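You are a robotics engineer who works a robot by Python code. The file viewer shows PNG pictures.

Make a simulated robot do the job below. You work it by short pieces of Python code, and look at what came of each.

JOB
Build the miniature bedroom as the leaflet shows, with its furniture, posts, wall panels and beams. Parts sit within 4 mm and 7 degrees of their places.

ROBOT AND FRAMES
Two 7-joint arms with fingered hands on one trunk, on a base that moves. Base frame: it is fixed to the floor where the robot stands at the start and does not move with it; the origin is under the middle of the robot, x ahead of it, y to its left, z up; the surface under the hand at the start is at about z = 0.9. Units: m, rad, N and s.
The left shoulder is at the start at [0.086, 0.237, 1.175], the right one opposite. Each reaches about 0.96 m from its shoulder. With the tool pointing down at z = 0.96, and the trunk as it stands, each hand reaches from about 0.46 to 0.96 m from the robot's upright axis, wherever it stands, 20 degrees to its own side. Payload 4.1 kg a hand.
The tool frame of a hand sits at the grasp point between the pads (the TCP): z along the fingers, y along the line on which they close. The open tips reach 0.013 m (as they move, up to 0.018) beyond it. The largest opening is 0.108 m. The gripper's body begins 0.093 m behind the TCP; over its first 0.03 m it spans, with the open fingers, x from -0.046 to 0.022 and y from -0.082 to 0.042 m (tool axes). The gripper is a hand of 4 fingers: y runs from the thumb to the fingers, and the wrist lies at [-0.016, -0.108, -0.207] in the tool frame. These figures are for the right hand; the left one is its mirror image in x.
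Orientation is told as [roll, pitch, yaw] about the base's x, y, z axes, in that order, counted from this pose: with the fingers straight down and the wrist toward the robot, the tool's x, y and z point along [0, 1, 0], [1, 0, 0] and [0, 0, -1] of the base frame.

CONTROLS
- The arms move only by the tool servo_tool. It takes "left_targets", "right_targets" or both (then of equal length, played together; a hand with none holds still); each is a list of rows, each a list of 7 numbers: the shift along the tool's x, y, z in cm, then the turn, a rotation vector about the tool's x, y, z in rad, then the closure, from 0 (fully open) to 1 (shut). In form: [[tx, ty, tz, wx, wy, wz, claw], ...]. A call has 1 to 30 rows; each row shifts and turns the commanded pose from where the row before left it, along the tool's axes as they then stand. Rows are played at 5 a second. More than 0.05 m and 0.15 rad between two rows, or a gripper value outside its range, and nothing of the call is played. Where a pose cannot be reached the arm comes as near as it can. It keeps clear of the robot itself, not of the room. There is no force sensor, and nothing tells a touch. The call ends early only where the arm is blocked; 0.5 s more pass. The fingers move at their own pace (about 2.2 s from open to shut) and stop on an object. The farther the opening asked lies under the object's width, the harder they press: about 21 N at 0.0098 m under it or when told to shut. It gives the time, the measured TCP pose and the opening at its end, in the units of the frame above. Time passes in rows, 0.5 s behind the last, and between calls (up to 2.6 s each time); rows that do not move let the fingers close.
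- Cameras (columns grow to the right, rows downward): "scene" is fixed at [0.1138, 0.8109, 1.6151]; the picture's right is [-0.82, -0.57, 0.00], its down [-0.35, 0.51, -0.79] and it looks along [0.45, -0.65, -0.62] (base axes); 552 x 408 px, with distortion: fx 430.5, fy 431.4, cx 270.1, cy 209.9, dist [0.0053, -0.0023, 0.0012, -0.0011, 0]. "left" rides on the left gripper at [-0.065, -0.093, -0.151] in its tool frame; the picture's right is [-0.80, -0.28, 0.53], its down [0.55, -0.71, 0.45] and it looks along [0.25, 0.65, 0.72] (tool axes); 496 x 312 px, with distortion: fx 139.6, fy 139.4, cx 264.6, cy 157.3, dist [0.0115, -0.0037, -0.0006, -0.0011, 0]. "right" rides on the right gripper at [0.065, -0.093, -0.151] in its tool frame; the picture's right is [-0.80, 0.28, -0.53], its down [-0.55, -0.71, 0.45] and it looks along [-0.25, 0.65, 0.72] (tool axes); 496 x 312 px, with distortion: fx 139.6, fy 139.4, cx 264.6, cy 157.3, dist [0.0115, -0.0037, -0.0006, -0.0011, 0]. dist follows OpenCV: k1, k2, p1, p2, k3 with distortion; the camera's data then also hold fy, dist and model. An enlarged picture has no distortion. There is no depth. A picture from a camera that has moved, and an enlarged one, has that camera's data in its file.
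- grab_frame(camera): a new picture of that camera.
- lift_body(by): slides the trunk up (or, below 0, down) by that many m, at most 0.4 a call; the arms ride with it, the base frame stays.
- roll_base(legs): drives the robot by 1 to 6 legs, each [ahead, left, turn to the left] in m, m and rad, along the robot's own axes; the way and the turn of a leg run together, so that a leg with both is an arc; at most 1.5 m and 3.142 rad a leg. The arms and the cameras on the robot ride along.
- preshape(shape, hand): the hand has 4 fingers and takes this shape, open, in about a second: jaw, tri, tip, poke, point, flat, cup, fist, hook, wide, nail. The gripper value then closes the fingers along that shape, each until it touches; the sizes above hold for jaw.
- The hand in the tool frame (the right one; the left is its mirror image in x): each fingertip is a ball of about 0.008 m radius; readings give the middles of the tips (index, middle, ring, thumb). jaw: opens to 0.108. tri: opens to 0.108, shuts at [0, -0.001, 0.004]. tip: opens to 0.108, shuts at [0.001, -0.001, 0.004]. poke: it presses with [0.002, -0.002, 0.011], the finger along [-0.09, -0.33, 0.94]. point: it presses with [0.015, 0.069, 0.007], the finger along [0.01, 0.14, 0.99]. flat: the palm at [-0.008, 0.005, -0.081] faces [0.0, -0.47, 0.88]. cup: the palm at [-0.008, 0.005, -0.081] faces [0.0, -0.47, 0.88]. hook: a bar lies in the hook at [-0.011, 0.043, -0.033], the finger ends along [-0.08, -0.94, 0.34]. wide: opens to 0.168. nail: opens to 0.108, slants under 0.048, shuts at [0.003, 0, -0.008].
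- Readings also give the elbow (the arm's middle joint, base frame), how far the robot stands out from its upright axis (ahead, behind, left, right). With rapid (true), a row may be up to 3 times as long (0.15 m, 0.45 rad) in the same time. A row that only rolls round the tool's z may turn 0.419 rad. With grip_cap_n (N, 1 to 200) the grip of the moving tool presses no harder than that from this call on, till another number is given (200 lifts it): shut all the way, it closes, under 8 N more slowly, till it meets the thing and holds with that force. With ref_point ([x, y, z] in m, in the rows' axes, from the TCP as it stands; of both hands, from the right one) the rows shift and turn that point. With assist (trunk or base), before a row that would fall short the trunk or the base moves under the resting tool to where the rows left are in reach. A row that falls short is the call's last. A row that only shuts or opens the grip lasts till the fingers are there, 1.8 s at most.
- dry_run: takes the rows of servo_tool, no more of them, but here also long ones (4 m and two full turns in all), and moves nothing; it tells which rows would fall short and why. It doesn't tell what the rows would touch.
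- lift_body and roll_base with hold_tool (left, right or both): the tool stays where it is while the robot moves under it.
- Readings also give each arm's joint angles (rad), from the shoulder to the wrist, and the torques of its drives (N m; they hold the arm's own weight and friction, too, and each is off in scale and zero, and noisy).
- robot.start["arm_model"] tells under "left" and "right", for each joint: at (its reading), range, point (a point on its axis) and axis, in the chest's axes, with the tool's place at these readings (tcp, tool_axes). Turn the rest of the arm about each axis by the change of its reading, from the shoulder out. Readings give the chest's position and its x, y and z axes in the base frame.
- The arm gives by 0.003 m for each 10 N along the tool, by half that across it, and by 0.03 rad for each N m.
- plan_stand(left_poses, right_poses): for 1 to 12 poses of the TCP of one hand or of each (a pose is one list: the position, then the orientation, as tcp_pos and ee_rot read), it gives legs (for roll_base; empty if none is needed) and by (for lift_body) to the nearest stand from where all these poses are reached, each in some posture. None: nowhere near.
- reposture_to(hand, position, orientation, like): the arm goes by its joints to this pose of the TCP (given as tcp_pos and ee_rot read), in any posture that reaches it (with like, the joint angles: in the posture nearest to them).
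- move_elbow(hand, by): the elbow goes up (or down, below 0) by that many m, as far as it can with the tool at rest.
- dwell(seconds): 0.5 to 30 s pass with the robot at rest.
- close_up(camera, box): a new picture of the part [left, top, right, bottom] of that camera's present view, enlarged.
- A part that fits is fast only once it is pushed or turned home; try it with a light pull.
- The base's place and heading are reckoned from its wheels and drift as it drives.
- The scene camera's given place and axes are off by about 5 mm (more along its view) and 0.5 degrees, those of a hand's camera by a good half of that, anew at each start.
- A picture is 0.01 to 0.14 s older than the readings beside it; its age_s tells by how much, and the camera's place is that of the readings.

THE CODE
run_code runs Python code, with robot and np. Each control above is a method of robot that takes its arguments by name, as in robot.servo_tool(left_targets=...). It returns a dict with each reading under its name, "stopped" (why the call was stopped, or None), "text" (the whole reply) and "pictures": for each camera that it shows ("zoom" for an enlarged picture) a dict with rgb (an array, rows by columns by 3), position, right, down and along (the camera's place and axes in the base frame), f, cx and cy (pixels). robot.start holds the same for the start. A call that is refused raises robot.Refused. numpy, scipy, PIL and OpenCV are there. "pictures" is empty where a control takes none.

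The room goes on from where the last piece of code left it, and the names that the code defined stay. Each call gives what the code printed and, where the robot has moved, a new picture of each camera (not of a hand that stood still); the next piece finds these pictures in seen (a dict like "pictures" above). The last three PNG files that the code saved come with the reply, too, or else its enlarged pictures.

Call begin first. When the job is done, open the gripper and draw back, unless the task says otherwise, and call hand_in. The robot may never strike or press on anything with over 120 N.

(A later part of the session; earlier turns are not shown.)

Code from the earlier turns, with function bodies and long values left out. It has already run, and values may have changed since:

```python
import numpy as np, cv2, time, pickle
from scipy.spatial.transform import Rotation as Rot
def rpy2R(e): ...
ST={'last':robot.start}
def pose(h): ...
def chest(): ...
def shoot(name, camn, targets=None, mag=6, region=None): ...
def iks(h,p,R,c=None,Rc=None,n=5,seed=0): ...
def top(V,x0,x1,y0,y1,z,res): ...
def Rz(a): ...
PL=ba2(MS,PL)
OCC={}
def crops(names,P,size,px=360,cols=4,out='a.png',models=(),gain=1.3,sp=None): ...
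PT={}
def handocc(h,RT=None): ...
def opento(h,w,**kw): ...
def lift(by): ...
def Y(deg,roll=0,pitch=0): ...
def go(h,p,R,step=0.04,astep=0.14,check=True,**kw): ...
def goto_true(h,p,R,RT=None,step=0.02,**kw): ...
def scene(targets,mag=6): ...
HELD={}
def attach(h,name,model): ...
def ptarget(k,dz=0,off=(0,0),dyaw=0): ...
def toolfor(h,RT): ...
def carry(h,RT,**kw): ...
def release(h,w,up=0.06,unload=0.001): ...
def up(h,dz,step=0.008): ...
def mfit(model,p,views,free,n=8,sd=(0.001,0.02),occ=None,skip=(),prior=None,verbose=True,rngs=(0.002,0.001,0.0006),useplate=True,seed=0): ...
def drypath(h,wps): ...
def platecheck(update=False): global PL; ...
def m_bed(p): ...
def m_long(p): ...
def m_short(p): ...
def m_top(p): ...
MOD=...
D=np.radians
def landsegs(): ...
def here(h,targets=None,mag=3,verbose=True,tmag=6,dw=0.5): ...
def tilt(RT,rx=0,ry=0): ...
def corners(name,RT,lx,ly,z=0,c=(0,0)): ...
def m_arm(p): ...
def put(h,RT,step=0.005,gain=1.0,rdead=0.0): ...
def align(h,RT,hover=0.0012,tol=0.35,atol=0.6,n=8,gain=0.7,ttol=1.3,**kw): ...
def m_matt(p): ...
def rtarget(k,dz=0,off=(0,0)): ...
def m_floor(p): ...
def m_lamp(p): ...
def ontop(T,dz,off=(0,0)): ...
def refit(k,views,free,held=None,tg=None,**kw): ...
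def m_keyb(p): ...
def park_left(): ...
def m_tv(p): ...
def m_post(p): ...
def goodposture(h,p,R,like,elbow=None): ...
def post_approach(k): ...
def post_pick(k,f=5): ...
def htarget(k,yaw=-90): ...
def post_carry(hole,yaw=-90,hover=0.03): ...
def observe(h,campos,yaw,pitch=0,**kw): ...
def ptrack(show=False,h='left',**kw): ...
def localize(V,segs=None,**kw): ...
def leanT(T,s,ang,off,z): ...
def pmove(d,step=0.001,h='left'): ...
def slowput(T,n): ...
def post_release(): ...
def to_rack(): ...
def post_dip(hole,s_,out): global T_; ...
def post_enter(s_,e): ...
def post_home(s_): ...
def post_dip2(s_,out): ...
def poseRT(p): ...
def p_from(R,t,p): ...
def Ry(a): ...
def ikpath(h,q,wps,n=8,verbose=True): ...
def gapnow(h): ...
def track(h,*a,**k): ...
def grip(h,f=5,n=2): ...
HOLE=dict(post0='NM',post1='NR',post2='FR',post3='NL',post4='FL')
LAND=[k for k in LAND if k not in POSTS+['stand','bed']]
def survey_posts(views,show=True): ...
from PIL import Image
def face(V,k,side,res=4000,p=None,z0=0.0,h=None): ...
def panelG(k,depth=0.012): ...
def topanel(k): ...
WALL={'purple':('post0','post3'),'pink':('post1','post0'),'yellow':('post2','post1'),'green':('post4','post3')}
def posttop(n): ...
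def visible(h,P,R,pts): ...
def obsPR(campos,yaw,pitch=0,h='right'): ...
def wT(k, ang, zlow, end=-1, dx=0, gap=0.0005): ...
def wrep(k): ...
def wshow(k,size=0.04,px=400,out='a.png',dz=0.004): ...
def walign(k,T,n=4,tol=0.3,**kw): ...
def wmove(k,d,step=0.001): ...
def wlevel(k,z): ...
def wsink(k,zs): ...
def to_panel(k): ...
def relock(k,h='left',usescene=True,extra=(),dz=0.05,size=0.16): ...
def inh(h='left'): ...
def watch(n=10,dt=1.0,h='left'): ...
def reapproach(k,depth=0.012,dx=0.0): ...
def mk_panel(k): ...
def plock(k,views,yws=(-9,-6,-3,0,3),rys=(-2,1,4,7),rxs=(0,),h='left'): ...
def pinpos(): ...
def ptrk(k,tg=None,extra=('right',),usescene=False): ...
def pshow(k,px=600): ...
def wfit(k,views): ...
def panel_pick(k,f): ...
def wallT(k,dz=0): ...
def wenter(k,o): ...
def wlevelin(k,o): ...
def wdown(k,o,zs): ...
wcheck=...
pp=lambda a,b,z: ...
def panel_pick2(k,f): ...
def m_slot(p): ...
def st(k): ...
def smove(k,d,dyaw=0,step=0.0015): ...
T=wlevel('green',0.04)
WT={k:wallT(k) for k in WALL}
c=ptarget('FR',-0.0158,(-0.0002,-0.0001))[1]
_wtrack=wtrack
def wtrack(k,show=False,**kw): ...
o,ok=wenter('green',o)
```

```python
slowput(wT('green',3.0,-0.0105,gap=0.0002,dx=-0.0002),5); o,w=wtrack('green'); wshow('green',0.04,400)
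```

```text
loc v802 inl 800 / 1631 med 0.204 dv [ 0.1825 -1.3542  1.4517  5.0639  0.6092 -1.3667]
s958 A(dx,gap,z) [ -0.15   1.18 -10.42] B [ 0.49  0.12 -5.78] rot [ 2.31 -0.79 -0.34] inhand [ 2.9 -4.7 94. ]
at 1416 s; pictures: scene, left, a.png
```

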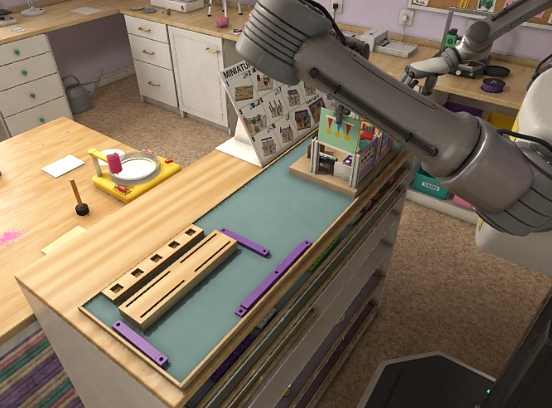

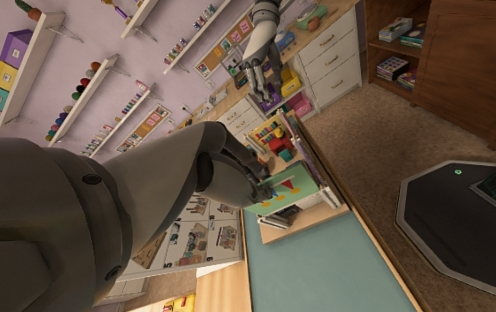

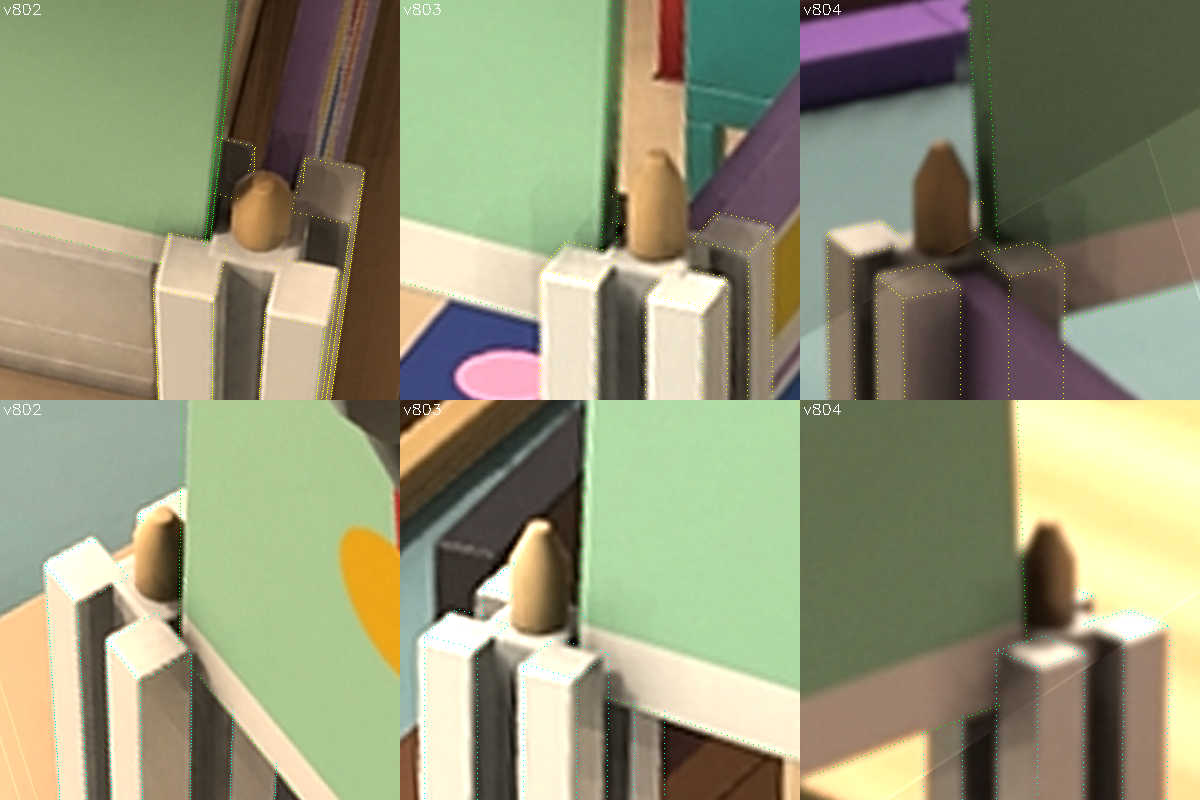

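```python
slowput(wlevel('green',-0.016),5); o,w=wtrack('green'); ok=np.abs(o[:,2]+16).max()<3
if ok: o,ok=wdown('green',o,[-30,-48,-66,-85,-100])
pshow('green',480)
```

```text
loc v805 inl 759 / 1674 med 0.241 dv [ 2.6713 -1.7305  1.3654  6.027   6.0743 -6.9332]
s798 A(dx,gap,z) [  0.18  -0.37 -15.73] B [  0.72   1.57 -16.55] rot [-0.4   1.04 -0.27] inhand [ 1.7 -4.8 94.6]
loc v808 inl 647 / 1623 med 0.279 dv [ 3.0034 -2.5819  1.0864  9.5411  5.5365 -5.5925]
s703 A(dx,gap,z) [ -1.37  -0.42 -29.83] B [ -0.25   1.63 -31.06] rot [-0.61  1.06 -0.57] inhand [ 1.5 -4.6 94.4]
s696 A(dx,gap,z) [ -1.45   0.66 -47.49] B [ -0.18   0.54 -47.24] rot [ 0.12 -0.4  -0.63] inhand [ 2.6 -2.7 94.6]
s722 A(dx,gap,z) [ -0.64   0.94 -66.28] B [  0.37   0.27 -66.5 ] rot [-0.11  0.11 -0.5 ] inhand [ 2.2 -3.5 94.4]
loc v817 inl 708 / 1535 med 0.218 dv [ 1.5431 -0.2569  0.6806  3.3741  2.7069 -2.9612]
s593 A(dx,gap,z) [  0.24  -0.18 -83.93] B [  0.51   1.4  -86.1 ] rot [-1.08 -0.1  -0.13] inhand [ 0.5 -3.  94.3]
s537 A(dx,gap,z) [ -0.66   0.16 -99.26] B [ -0.65   1.04 -99.79] rot [-0.26  0.01 -0.  ] inhand [ 1.8 -3.3 93.8]
at 1429 s; pictures: scene, left, a.png
```

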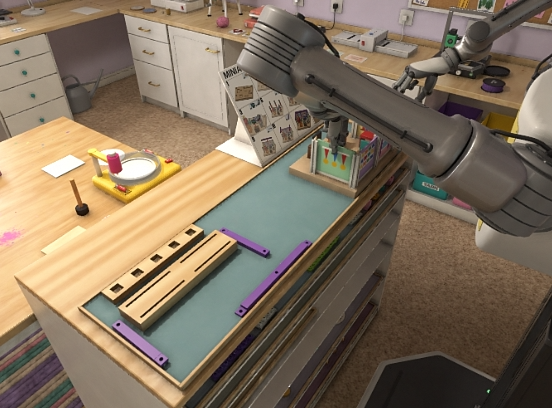

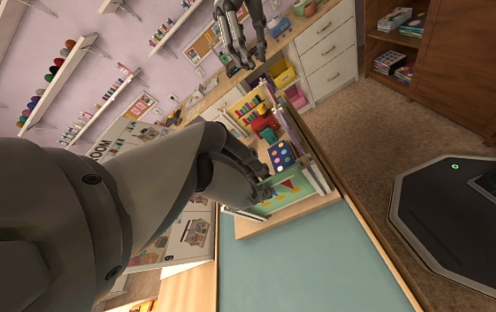

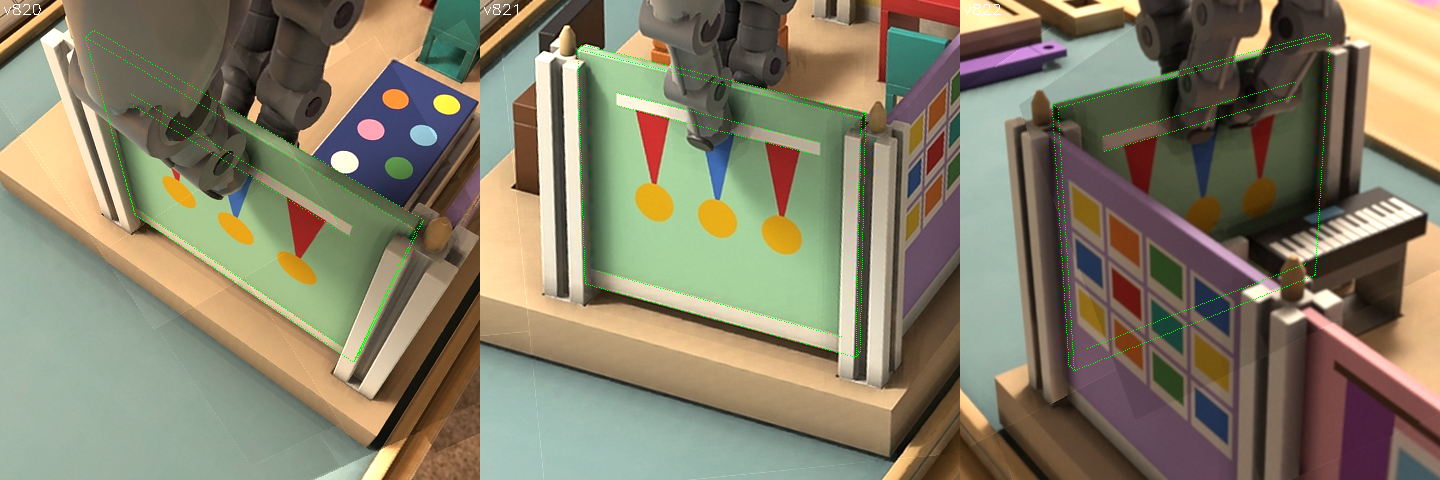

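```python
o,ok=wdown('green',o,[-106])
if o[:,2].max()<-103.3:
    release('left',0.016,up=0.06,unload=0.0005); wcheck('green'); V=platecheck()
    shoot(V['name'],'scene',targets=[posttop(n) for n in HOLE]+[pp(-0.03,0.127,0.003)])
    views=ST['views']+[V]; wfit('green',views); crops(views,WT['green'][1]+[0,0,-0.04],0.18,500,3,models=[mk_panel('green')(PT['green'])])
```

```text
loc v823 inl 736 / 1477 med 0.201 dv [ 0.5031  0.9704  0.2033  1.7497  1.5287 -3.2075]
s478 A(dx,gap,z) [  -0.02    1.12 -104.89] B [  -0.17    0.08 -104.48] rot [ 0.2  -0.02  0.08] inhand [ 1.7 -3.6 93.1]
  ERR mm [-0.26  0.37  0.35] deg [ 0.21  0.17 -0.27]
plate shift mm 0.04 0.08 deg 0.009
  ERR mm [-0.08  0.06  0.23] deg [ 0.01 -0.03 -0.12]
at 1435 s; pictures: scene, left, a.png
```

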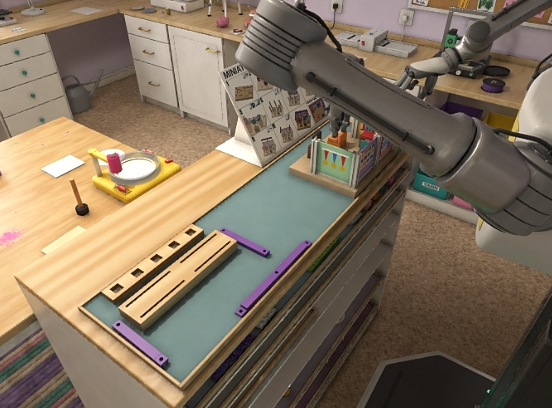

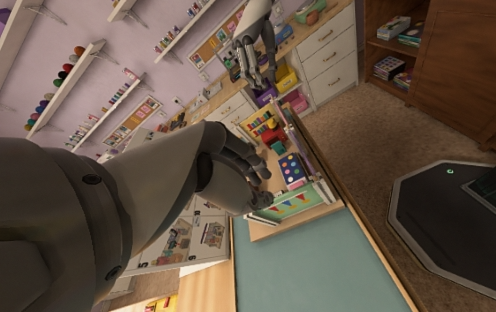

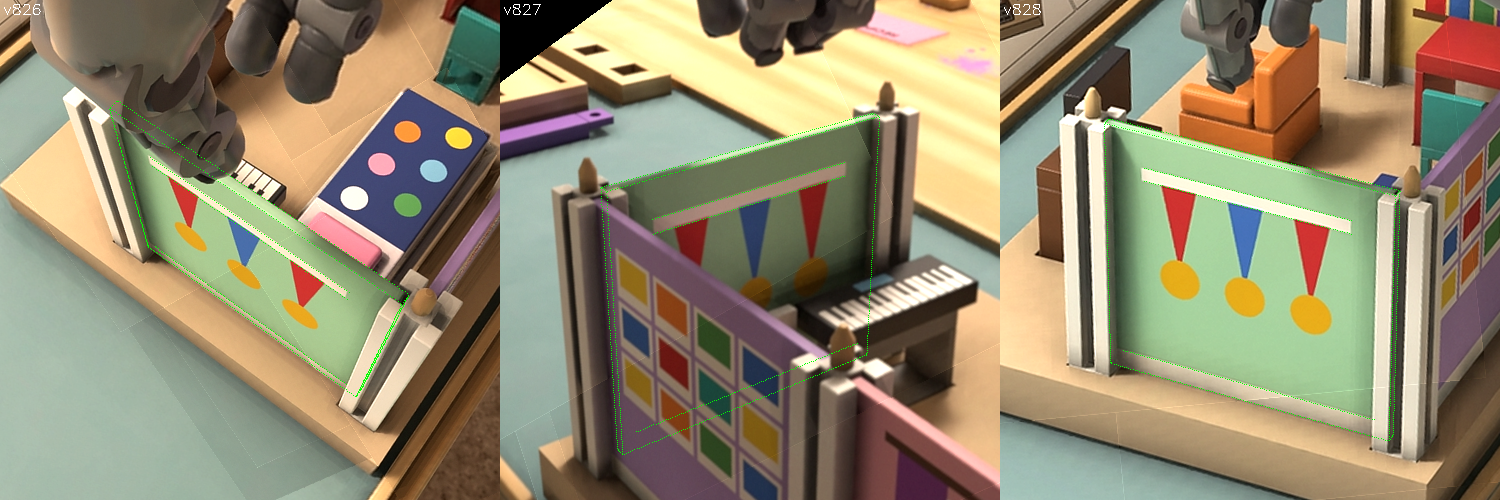

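```python
wtrack=_wtrack
p,R=pose('left'); go('left',[p[0],p[1],1.13],R,verbose=False); go('left',[0.56,0.06,1.13],Y(-70),verbose=False); go('left',[0.58,0.22,1.08],Y(-15),verbose=False)
here('left',[[0.466,0.27,0.915],[0.47,0.38,0.915],[0.46,0.16,0.915],[0.59,0.23,0.915]]); V=ST['left_V']
im=np.hstack([top(V,0.42,0.54,0.20,0.34,0.9145,4500),top(V,0.54,0.66,0.16,0.30,0.9195,4500)]); Image.fromarray(im).save('a.png')
c,Rc=chest()
for dz in (0,0.06,0.12,0.18):
    for pt in (0,12):
        o=iks('left',[0.466,0.27,0.92],Rz(D(-2.4))@rpy2R([0,D(pt),0]),c+[0,0,dz],Rc,n=3); print(dz,pt,[(x[0],np.round(x[1],1).tolist()) for x in o if x[1][4]>0][:1])
print(rpy2R([0,D(12),0]).round(2))
```

```text
q [1.957, 0.733, -1.639, 1.96, 2.037, -0.552, -0.079]
   q [2.047, 1.086, -1.897, 2.164, 1.88, -0.469, 0.098]
   q [1.922, 1.375, -2.096, 2.354, 0.871, -0.761, 1.445]
loc v829 inl 715 / 1186 med 0.159 dv [-0.3342  0.8443 -0.6865 -3.8181 -4.1669 -3.3903]
true [0.5772 0.2214 1.081 ] rpy deg [ -0.2216  -0.2881 -15.1277] read-true [ 1.5028 -0.5535  0.1719]
0 0 []
0 12 [(0.04, [1.1, 1.4, -1.7, 2.5, 0.6, -1.1, 1.6])]
0.06 0 [(0.12, [0.8, 1.3, -1.6, 2.4, 0.1, -1.1, 1.7])]
0.06 12 [(0.14, [1.0, 1.3, -1.6, 2.4, 0.5, -1.1, 1.6])]
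0.12 0 [(0.25, [0.3, 1.1, -1.1, 2.3, 0.1, -1.1, 1.4])]
0.12 12 [(0.26, [0.8, 1.2, -1.6, 2.3, 0.4, -1.0, 1.6])]
0.18 0 []
0.18 12 [(0.41, [0.7, 1.1, -1.6, 2.1, 0.3, -1.0, 1.6])]
[[ 0.    0.98 -0.21]
 [ 1.    0.    0.  ]
 [ 0.   -0.21 -0.98]]
at 1440 s; pictures: scene, left, a.png
```

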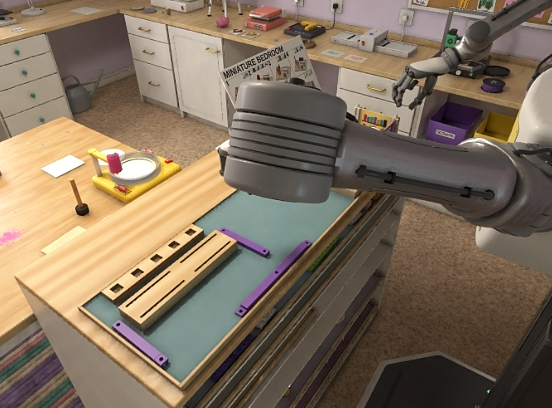

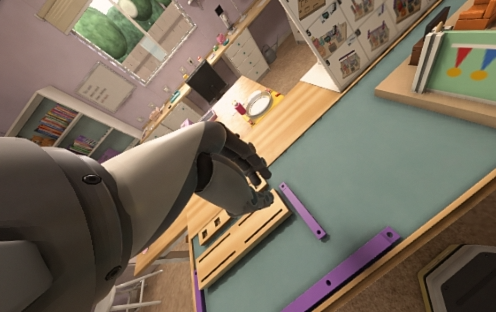

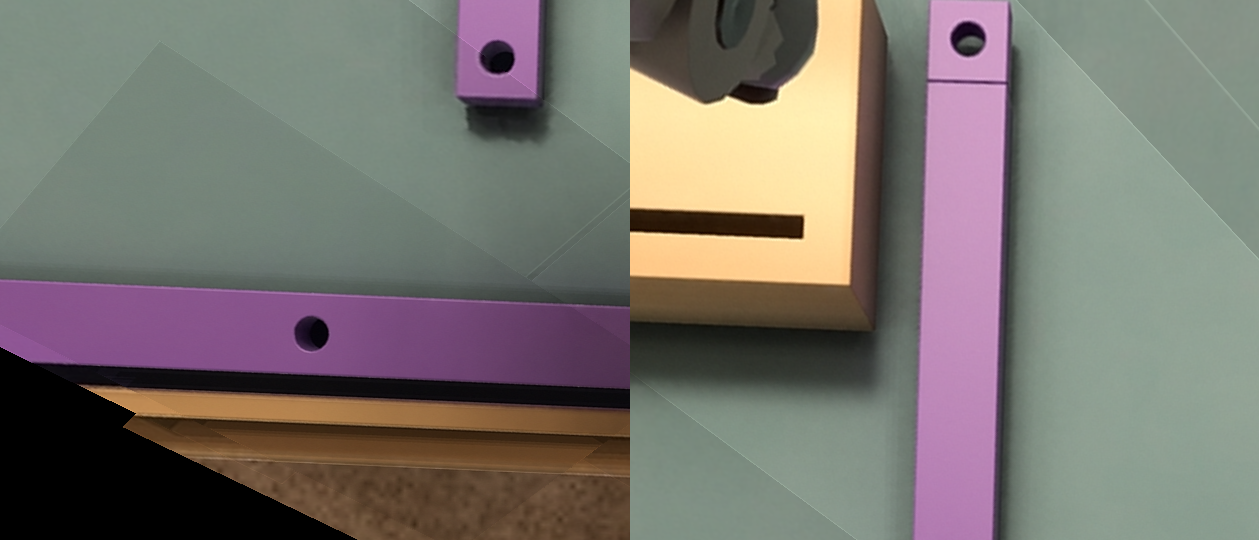

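```python
lift(0.11); print(pose('left')[0],pose('right')[0],chest()[0])
Rb,tb=poseRT(PT['long']); Rg=Rz(PT['long']['yaw'])@rpy2R([0,D(3),0])
print(drypath('left',[([0.50,0.27,1.0],Rg),([0.472,0.27,0.927],Rg)]))
go('left',[0.50,0.27,1.0],Rg); opento('left',0.034)
print(np.round(np.array(ST['last']['left_fingertips'])*1000,1).tolist())
here('left',[tb+[0,0,0.01]]); print(MOD['shortA'], 'shortA' in PT)
```

```text
lift None [0.0037, -0.0006, 1.3523] [0.5781, 0.2207, 1.1906] [0.4378, -0.3783, 1.185]
[0.5781 0.2207 1.1906] [ 0.4378 -0.3783  1.185 ] [ 0.0037 -0.0006  1.3523]
every row is in reach
left at [0.5006 0.2701 0.9998] err mm [ 0.6  0.1 -0.2] rot err [-0.0011 -0.0023  0.0086] w 0.0161 t 1443.6
   q [1.389, 1.33, -2.145, 2.368, 0.206, -0.941, 1.939]
[[-8.6, 24.5, 4.5], [9.3, 24.9, 4.4], [27.0, -7.9, -60.3], [2.2, -24.7, 3.4]]
loc v830 inl 552 / 740 med 0.114 dv [-0.1549  0.6971 -0.7289  0.4936 -0.5511 -4.2106]
true [0.5001 0.2695 1.0005] rpy deg [ 0.025   2.8918 -2.1757] read-true [ 0.4614  0.6291 -0.4032]
<function m_short at 0x7fc128903740> False
at 1445 s; pictures: scene, right, left, 9256_zoom.png, 9257_zoom.png, 9259_zoom.png
```

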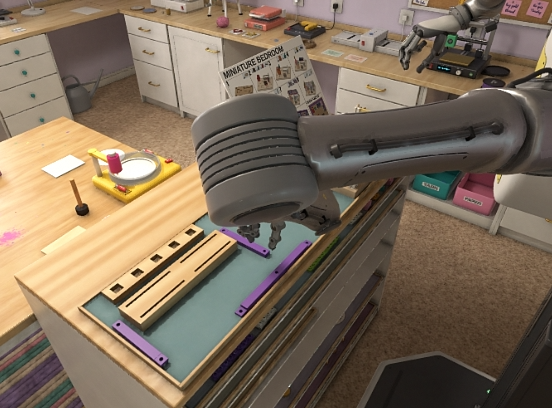

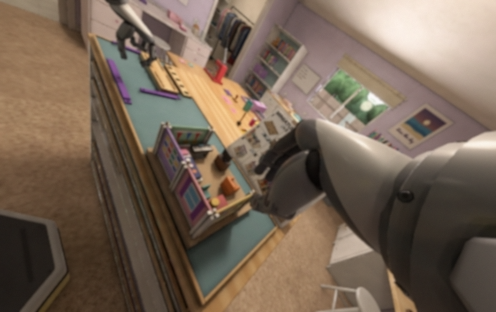

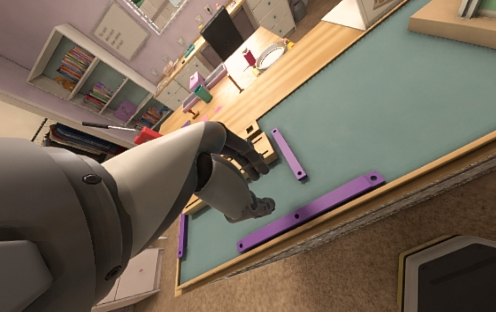

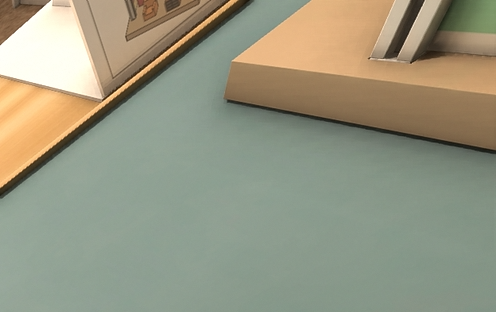

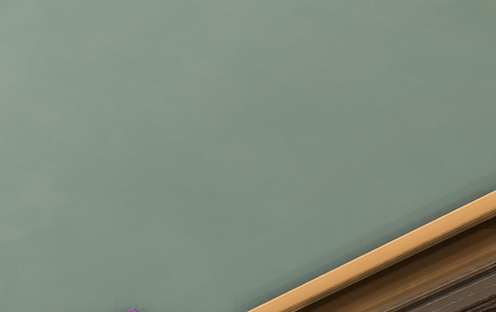

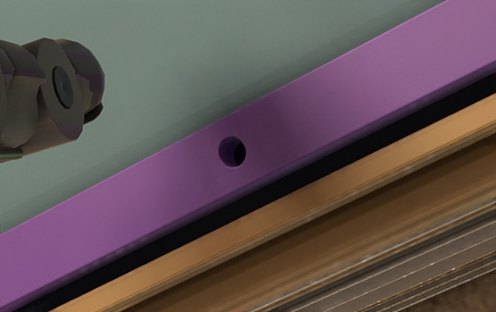

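```python
TH=np.array([0.0005,-0.0247,0.0035])
def thumb_to(P,step=0.006): goto_true('left',np.array(P)-Rg@TH,Rg,step=step)
P0=tb+Rb@[-0.019,0,0]; P0[2]=0.9245
thumb_to(P0+[0,0,0.02],0.015); R,t=here('left',verbose=False); print((t+R@TH-P0)*1000)
thumb_to(P0+[0,0,0.003]); R,t=here('left',verbose=False); print((t+R@TH-P0)*1000)
thumb_to(P0,0.002); R,t=here('left',[P0],verbose=False); print((t+R@TH-P0)*1000)
crops([ST['left_V'],scene([P0])],P0+[0.01,0,0],0.08,520,2,models=[m_long(PT['long'])]);
```

```text
[-1.2633  0.2863 20.4078]
[-0.4045  0.615   2.8828]
[ 1.2586 -0.4779 -0.0241]
at 1451 s; pictures: scene, left, a.png
```

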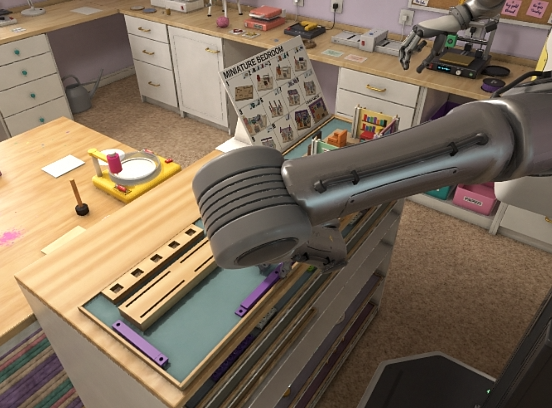

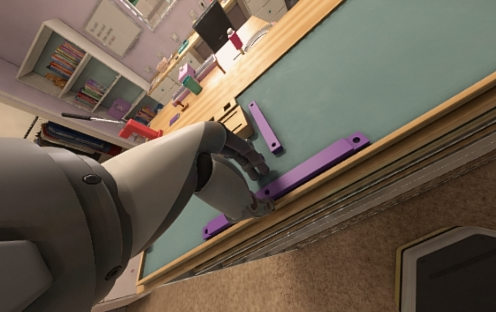

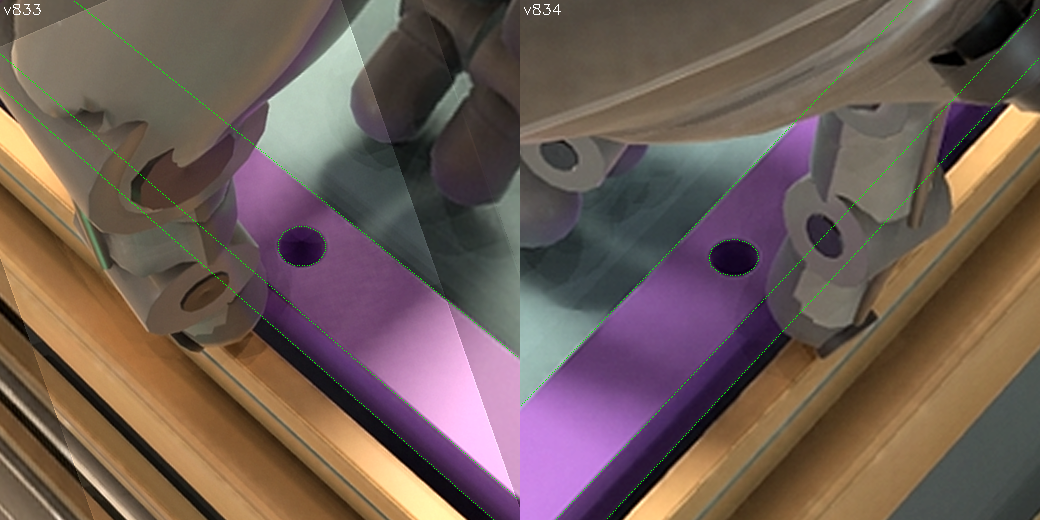

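```python
LAND.remove('long'); OCC.pop('long')
thumb_to(P0+Rb@[0.015,0,0],0.002)
def longtg(p): R,t=poseRT(p); return [t+R@[0,y,0.008] for y in(-0.12,-0.06,0,0.06,0.12)]
def longfit(dx,n=10):
    p=dict(PT['long']); p['x']+=dx; tg=longtg(p); R,t=here('left',tg,verbose=False); views=[ST['left_V'],scene(tg)]; ST['views']=views
    PT['long']=mfit(m_long,p,views,['x','y','yaw'],n,(0.0015,0.03),occ=[handocc('left')]); Rp,tp=poseRT(PT['long']); crops(views,tp,0.32,640,2,models=[m_long(PT['long'])])
longfit(0.011)
```

```text
scores [666, 666, 666, 666, 665, 665, 665, 191, 187, 176]
358:0.11 352:0.09
  x=477.96(0.02) y=269.08(0.04) yaw=-3.07(0.01)
at 1453 s; pictures: scene, left, a.png
```

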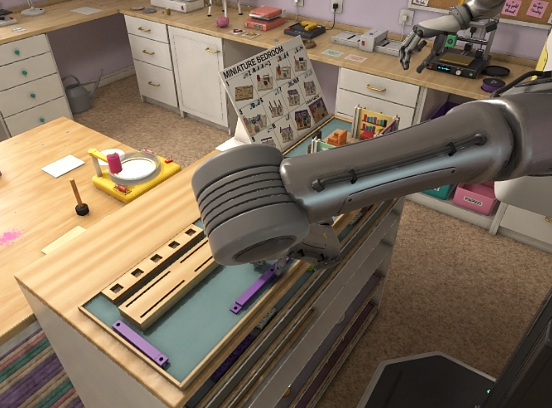

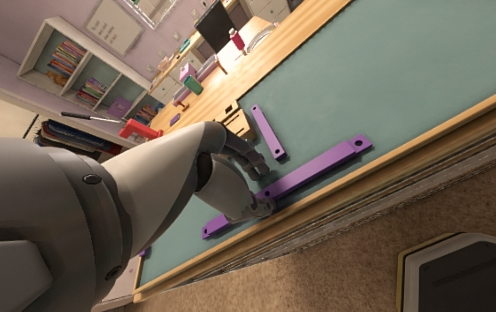

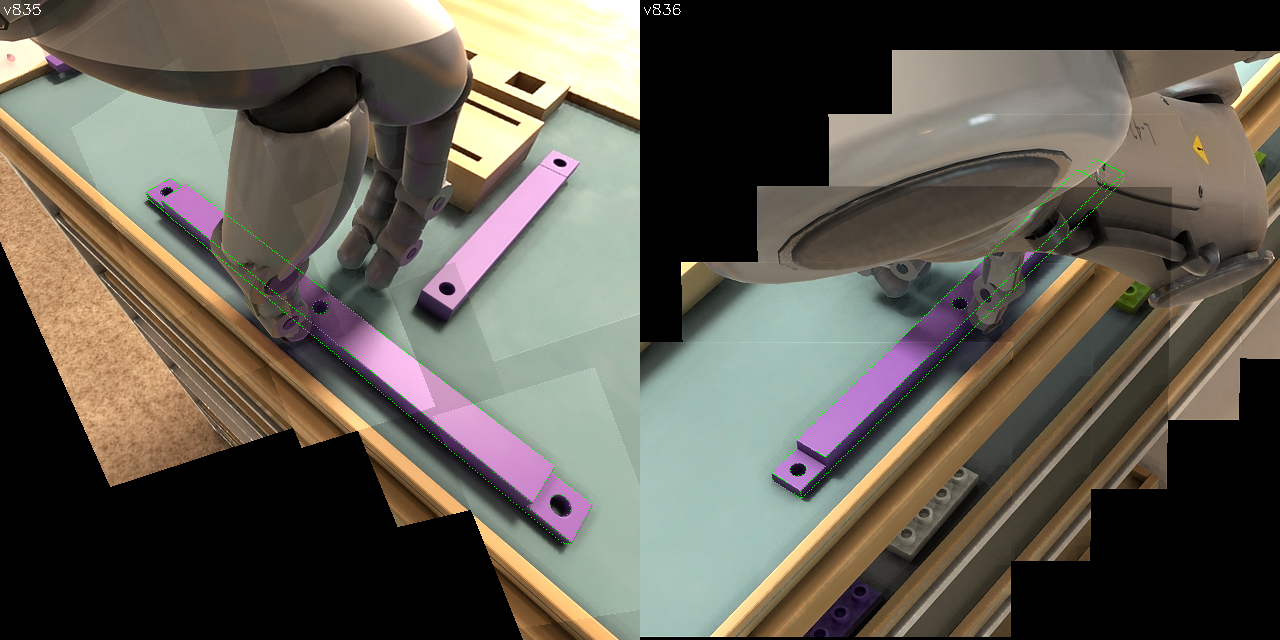

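```python
thumb_to(P0+Rb@[0.0265,0,-0.001],0.002)
thumb_to(P0+Rb@[0.021,0,0.0],0.003); longfit(0.012)
def beamG(k,off=(0,0),zc=0.0125,pitch=-1,dyaw=0):
    R,t=poseRT(PT[k]); Rg=Rz(PT[k]['yaw']+D(dyaw))@rpy2R([0,D(pitch),0]); G=t+R@[off[0],off[1],0]+Rg@[0,0.0007,0]; G[2]=0.9075+zc; return G,Rg
def settle(G,Rg,tg=None,tol=0.0006,n=3):
    for i in range(n):
        R0_,t0=ST['left_RT']; goto_true('left',t0+(G-t0)*(1 if i==0 else 0.8),Rg,step=0.002); R,t=here('left',tg or [G],verbose=False); print('err',(t-G)*1000,np.degrees(Rot.from_matrix(R@Rg.T).as_rotvec()))
        if np.abs(t-G).max()<tol: break
G,Rg=beamG('long'); print(drypath('left',[(G,Rg)]))
goto_true('left',G+[0,0,0.007],Rg,step=0.003); opento('left',0.028); here('left',verbose=False); settle(G+[0,0,0.002],Rg,n=1); settle(G,Rg,tg=longtg(PT['long']))
crops([ST['left_V'],scene([G])],G,0.08,520,2,models=[m_long(PT['long'])],out='b.png');
```

```text
scores [647, 647, 647, 647, 647, 647, 171, 147, 131, 116]
326:0.13 388:0.10
  x=488.73(0.02) y=269.17(0.04) yaw=-4.17(0.01)
every row is in reach
err [-0.0351  0.7784  0.0919] [0.4469 0.     0.1177]
err [0.5202 0.0728 2.1688] [ 0.017  -0.0675  0.1117]
err [0.3086 0.0604 1.5252] [0.089  0.0798 0.0331]
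err [0.2288 0.1003 1.5141] [-0.3171  0.2604 -0.1339]
at 1462 s; pictures: scene, left, a.png, b.png
```

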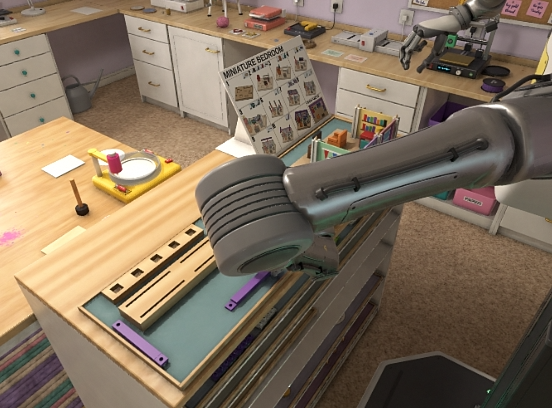

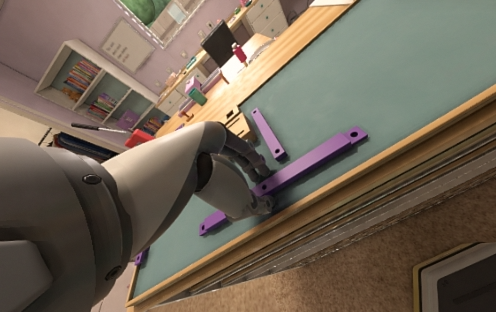

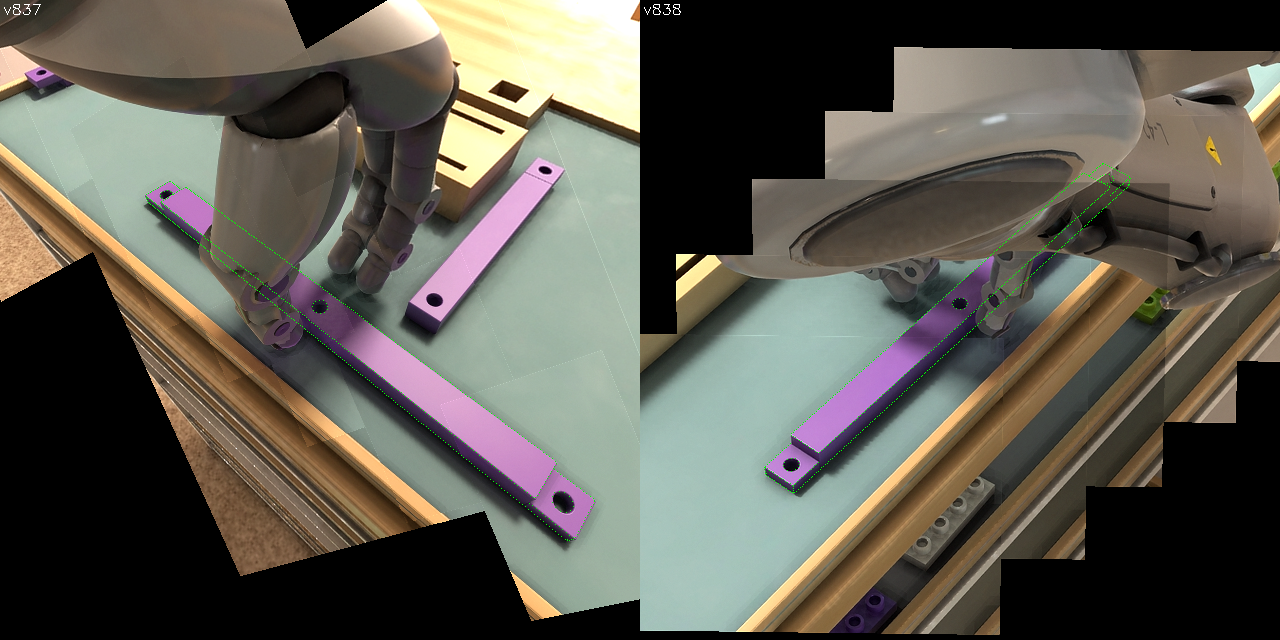

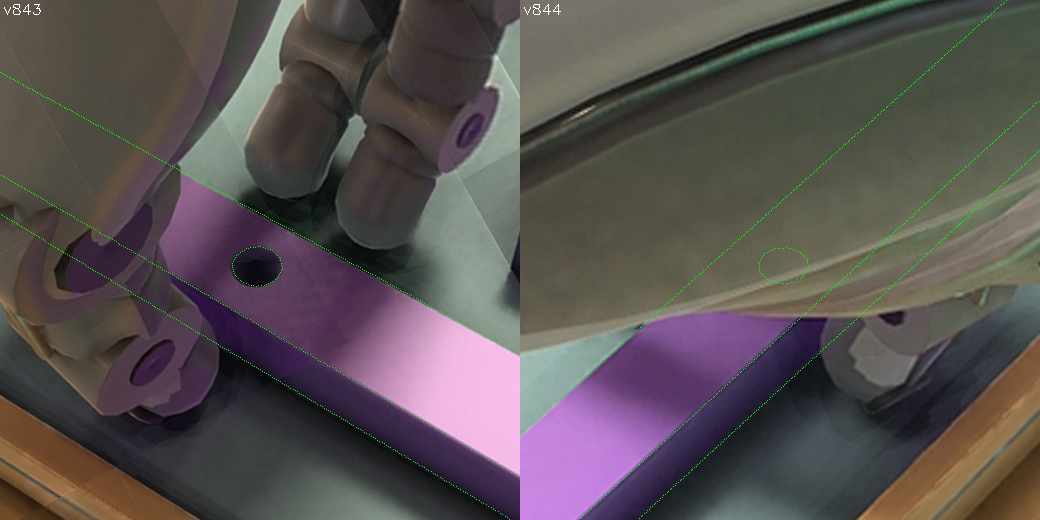

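```python
up('left',0.002,0.001); R,t=here('left',verbose=False); print((t-G)*1000)
def bpin(h='left'):
    H=HELD[h]; f=np.array(ST['last'][h+'_fingertips'])[[0,1,3]]; print('   tips in beam frame',(((f-H['t'])@H['R'])*1000).round(1).tolist())
attach('left','long',m_long); HELD['left']['targets']=[[0,y,0.008] for y in(-0.12,-0.06,0,0.06,0.12)]; inh(); bpin()
grip('left',8); up('left',0.007,0.002)
track('left',size=0.32,dz=0.0,usescene=True,n=8,sd=(0.001,0.015),px=640); inh(); bpin()
```

```text
[ 0.7262 -0.1691  1.5862]
   inhand [ 0.2 -1.7 14.2] [0.3 0.9 0. ]
   tips in beam frame [[23.6, -10.0, 10.2], [23.6, 9.2, 11.1], [-21.2, 1.1, 10.9]]
grip w 0.0113 [[-9.0, 12.0, 3.9], [9.5, 10.8, 3.7], [26.8, -4.5, -70.6], [1.4, -19.2, 3.5]]
  scores [673, 672, 672, 672, 672, 605, 603, 206]
319:0.07 293:0.09
  x=488.14(0.11) y=268.82(0.09) z=910.27(0.18) yaw=-2.78(0.03) rx=0.73(0.04) ry=1.07(0.17)
  in-hand t [ 0.6176 -2.1184 14.6559] change [ 0.4263 -0.4512  0.4291]
   inhand [ 0.6 -2.1 14.7] [1.  2.3 1.4]
   tips in beam frame [[13.5, -9.7, 11.5], [12.9, 9.0, 11.1], [-16.0, 0.8, 10.5]]
at 1468 s; pictures: scene, left, a.png
```

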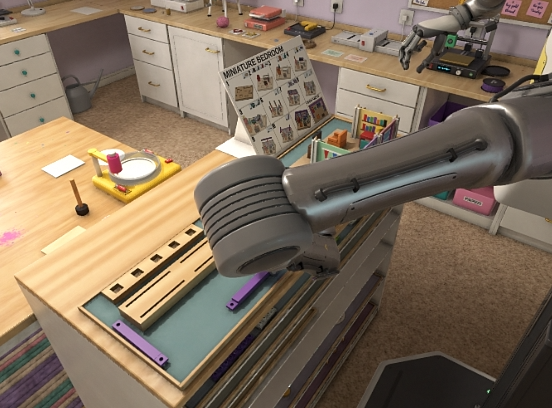

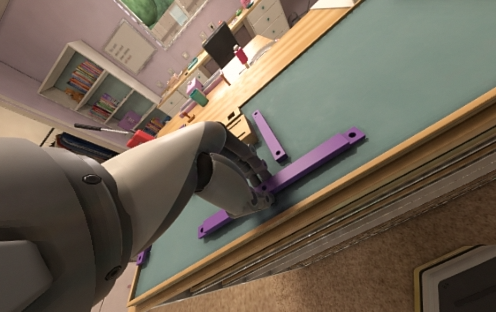

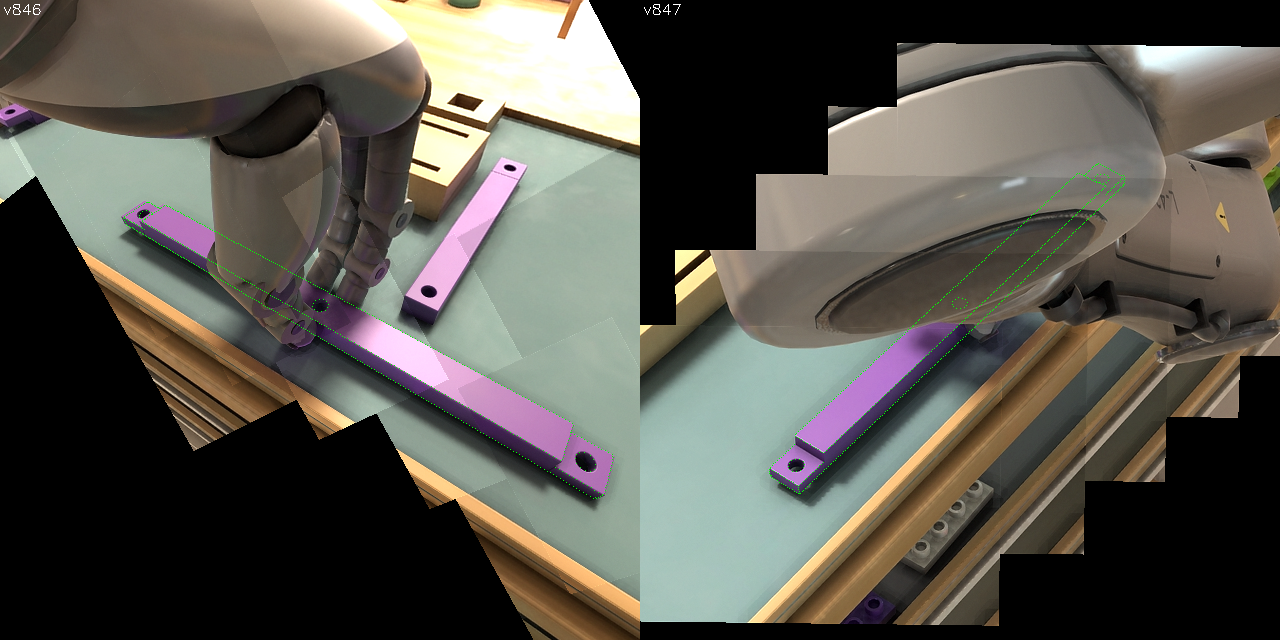

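```python
up('left',0.002,0.002)
for i in range(5):
    watch(2); track('left',show=False,verbose=False,usescene=True,n=4,sd=(0.001,0.015)); inh(); bpin()
R,t=ST['left_RT']; shoot(ST['left_V']['name'],'left',targets=[t]); crops([ST['left_V']],t,0.06,600,1);
```

```text
1469.4 [[-9.8, 11.9, 4.8], [9.5, 11.5, 3.4], [1.6, -17.7, 5.4]]
1470.4 [[-9.8, 11.9, 4.8], [9.5, 11.5, 3.4], [0.9, -18.2, 3.6]]
end 1470.4
   inhand [ 0.2 -2.  14.5] [-0.2  1.4  0.4]
   tips in beam frame [[13.6, -10.2, 10.0], [13.3, 9.1, 11.5], [-15.8, 0.5, 10.0]]
1471.9 [[-9.8, 11.9, 4.8], [9.5, 11.5, 3.4], [0.6, -17.5, 4.1]]
end 1472.9
   inhand [ 0.2 -2.1 14.5] [-0.2  1.6  0.4]
   tips in beam frame [[13.6, -10.1, 10.0], [13.3, 9.2, 11.5], [-15.7, 0.5, 9.9]]
1474.5 [[-9.8, 11.9, 4.8], [9.5, 11.5, 3.4], [0.6, -17.5, 4.1]]
1475.5 [[-9.8, 11.9, 4.8], [9.5, 11.5, 3.4], [0.5, -17.6, 2.5]]
end 1475.5
   inhand [ 0.2 -2.  14.5] [-0.2  1.6  0.4]
   tips in beam frame [[13.6, -10.1, 10.0], [13.3, 9.2, 11.5], [-15.9, 0.4, 11.5]]
1477.0 [[-9.8, 11.9, 4.8], [10.6, 12.7, 3.8], [0.5, -17.6, 2.5]]
1478.0 [[-9.8, 11.9, 4.8], [10.6, 12.7, 3.8], [1.5, -17.8, 4.0]]
end 1478.0
   inhand [ 0.3 -2.2 14.4] [-0.1  2.1  0.7]
   tips in beam frame [[13.6, -10.3, 10.1], [12.5, 9.9, 10.3], [-16.0, 1.4, 9.8]]
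1479.5 [[-9.8, 11.9, 4.8], [10.4, 10.6, 4.6], [1.5, -17.8, 4.0]]
end 1480.5
   inhand [ 0.3 -2.3 14.4] [-0.2  1.9  0.6]
   tips in beam frame [[13.8, -10.3, 10.0], [12.7, 9.9, 10.2], [-16.1, 0.9, 10.9]]
at 1481 s; pictures: scene, a.png
```

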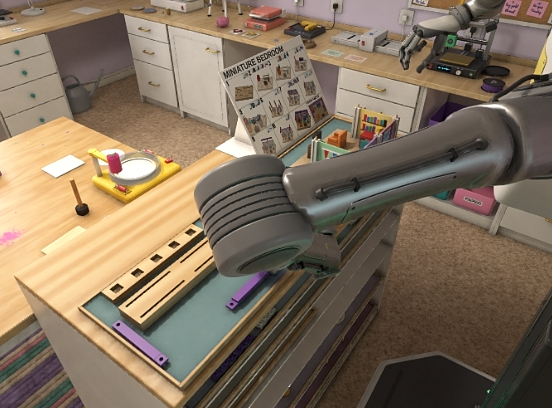

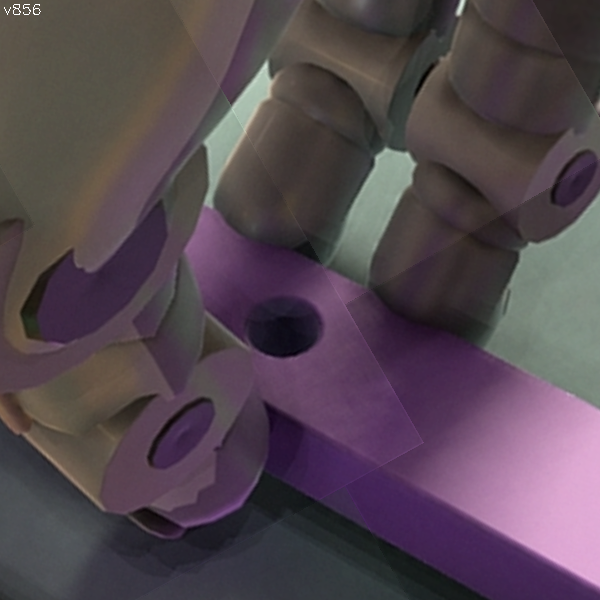

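```python
P,R=obsPR([0.52,-0.57,1.19],80,18); wps=[([0.50,-0.52,1.16],Y(50)),(P,R)]; d=drypath('right',wps); print(P,d)
def beamT(dz=0):
    a,m_,b=[posttop(n) for n in('post1','post0','post3')]; y=b-a; y[2]=0; y/=np.linalg.norm(y)
    return np.array([np.cross(y,[0,0,1.]),y,[0,0,1.]]).T,(a+m_+b)/3+[0,0,dz]
BT=beamT(); print(BT[1],np.degrees(np.arctan2(BT[0][1,0],BT[0][0,0])))
p,Rl=toolfor('left',ontop(BT,0.035))
print(drypath('left',[([0.52,0.25,1.0],Rl),([0.53,0.10,p[2]],Rl),([0.47,-0.10,p[2]],Rl),(p,Rl),(p-[0,0,0.036],Rl)]))
```

```text
[ 0.6075 -0.4482  1.0751] every row is in reach
[ 0.4546 -0.2277  1.0363] -2.039533831692241
every row is in reach
at 1481 s; pictures: scene
```

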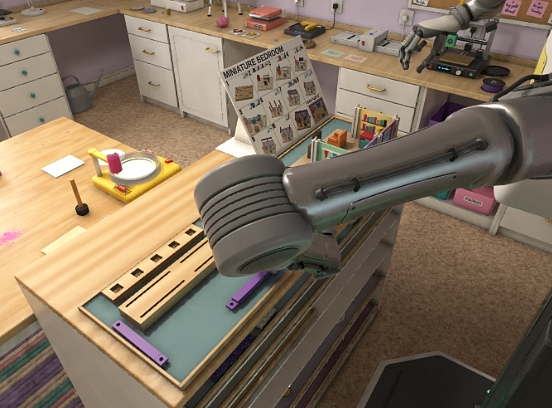

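```python
for w_ in wps: go('right',*w_)
up('left',0.024,0.005); go('left',[0.525,0.20,0.975],Rl,step=0.012); ST['left_RT']=(Rl,np.array([0.525,0.20,0.975]))
track('left',show=False,verbose=False,usescene=False,n=6,sd=(0.001,0.015)); inh(); bpin()
if HELD['left']['t'][2]<0.016:
    go('left',[0.53,0.10,p[2]],Rl,step=0.015); ST['left_RT']=(Rl,np.array([0.53,0.10,p[2]]))
    track('left',show=True,size=0.32,dz=0,verbose=False,usescene=False,extra=('right',),n=6,sd=(0.001,0.015),px=600); inh(); bpin()
```

```text
right at [ 0.4995 -0.5225  1.158 ] err mm [-0.5 -2.5 -2. ] rot err [ 0.0092  0.0001 -0.0036] w 0.0255 t 1483.0
   q [0.682, 1.878, -0.853, 1.869, 2.332, -0.843, -0.883]
right at [ 0.6077 -0.4463  1.0754] err mm [0.2259 1.9299 0.271 ] rot err [-0.0023 -0.0006  0.0064] w 0.0255 t 1484.7
   q [0.77, 1.3, -0.744, 1.281, 2.405, -1.323, -1.454]
left at [0.5237 0.1992 0.9749] err mm [-1.3 -0.8 -0.1] rot err [ 0.0029 -0.0006 -0.0077] w 0.01 t 1488.2
   q [1.314, 1.101, -2.072, 2.3, 0.134, -1.112, 2.051]
   inhand [ 0.3 -2.8 14.2] [0.9 1.2 0.7]
   tips in beam frame [[14.7, -10.5, 10.6], [14.0, 8.6, 10.4], [-15.5, 1.5, 10.0]]
left at [0.5313 0.1009 1.0859] err mm [1.3    0.9    0.2233] rot err [ 0.0018 -0.0015  0.0033] w 0.0096 t 1491.4
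   q [1.588, 0.948, -1.937, 2.429, 0.532, -1.3, 2.079]
   inhand [ 0.6 -2.9 13.9] [0.7 0.9 0.7]
   tips in beam frame [[13.8, -9.4, 11.0], [14.2, 8.2, 10.1], [-15.3, 1.2, 9.8]]
at 1492 s; pictures: scene, right, left, a.png
```

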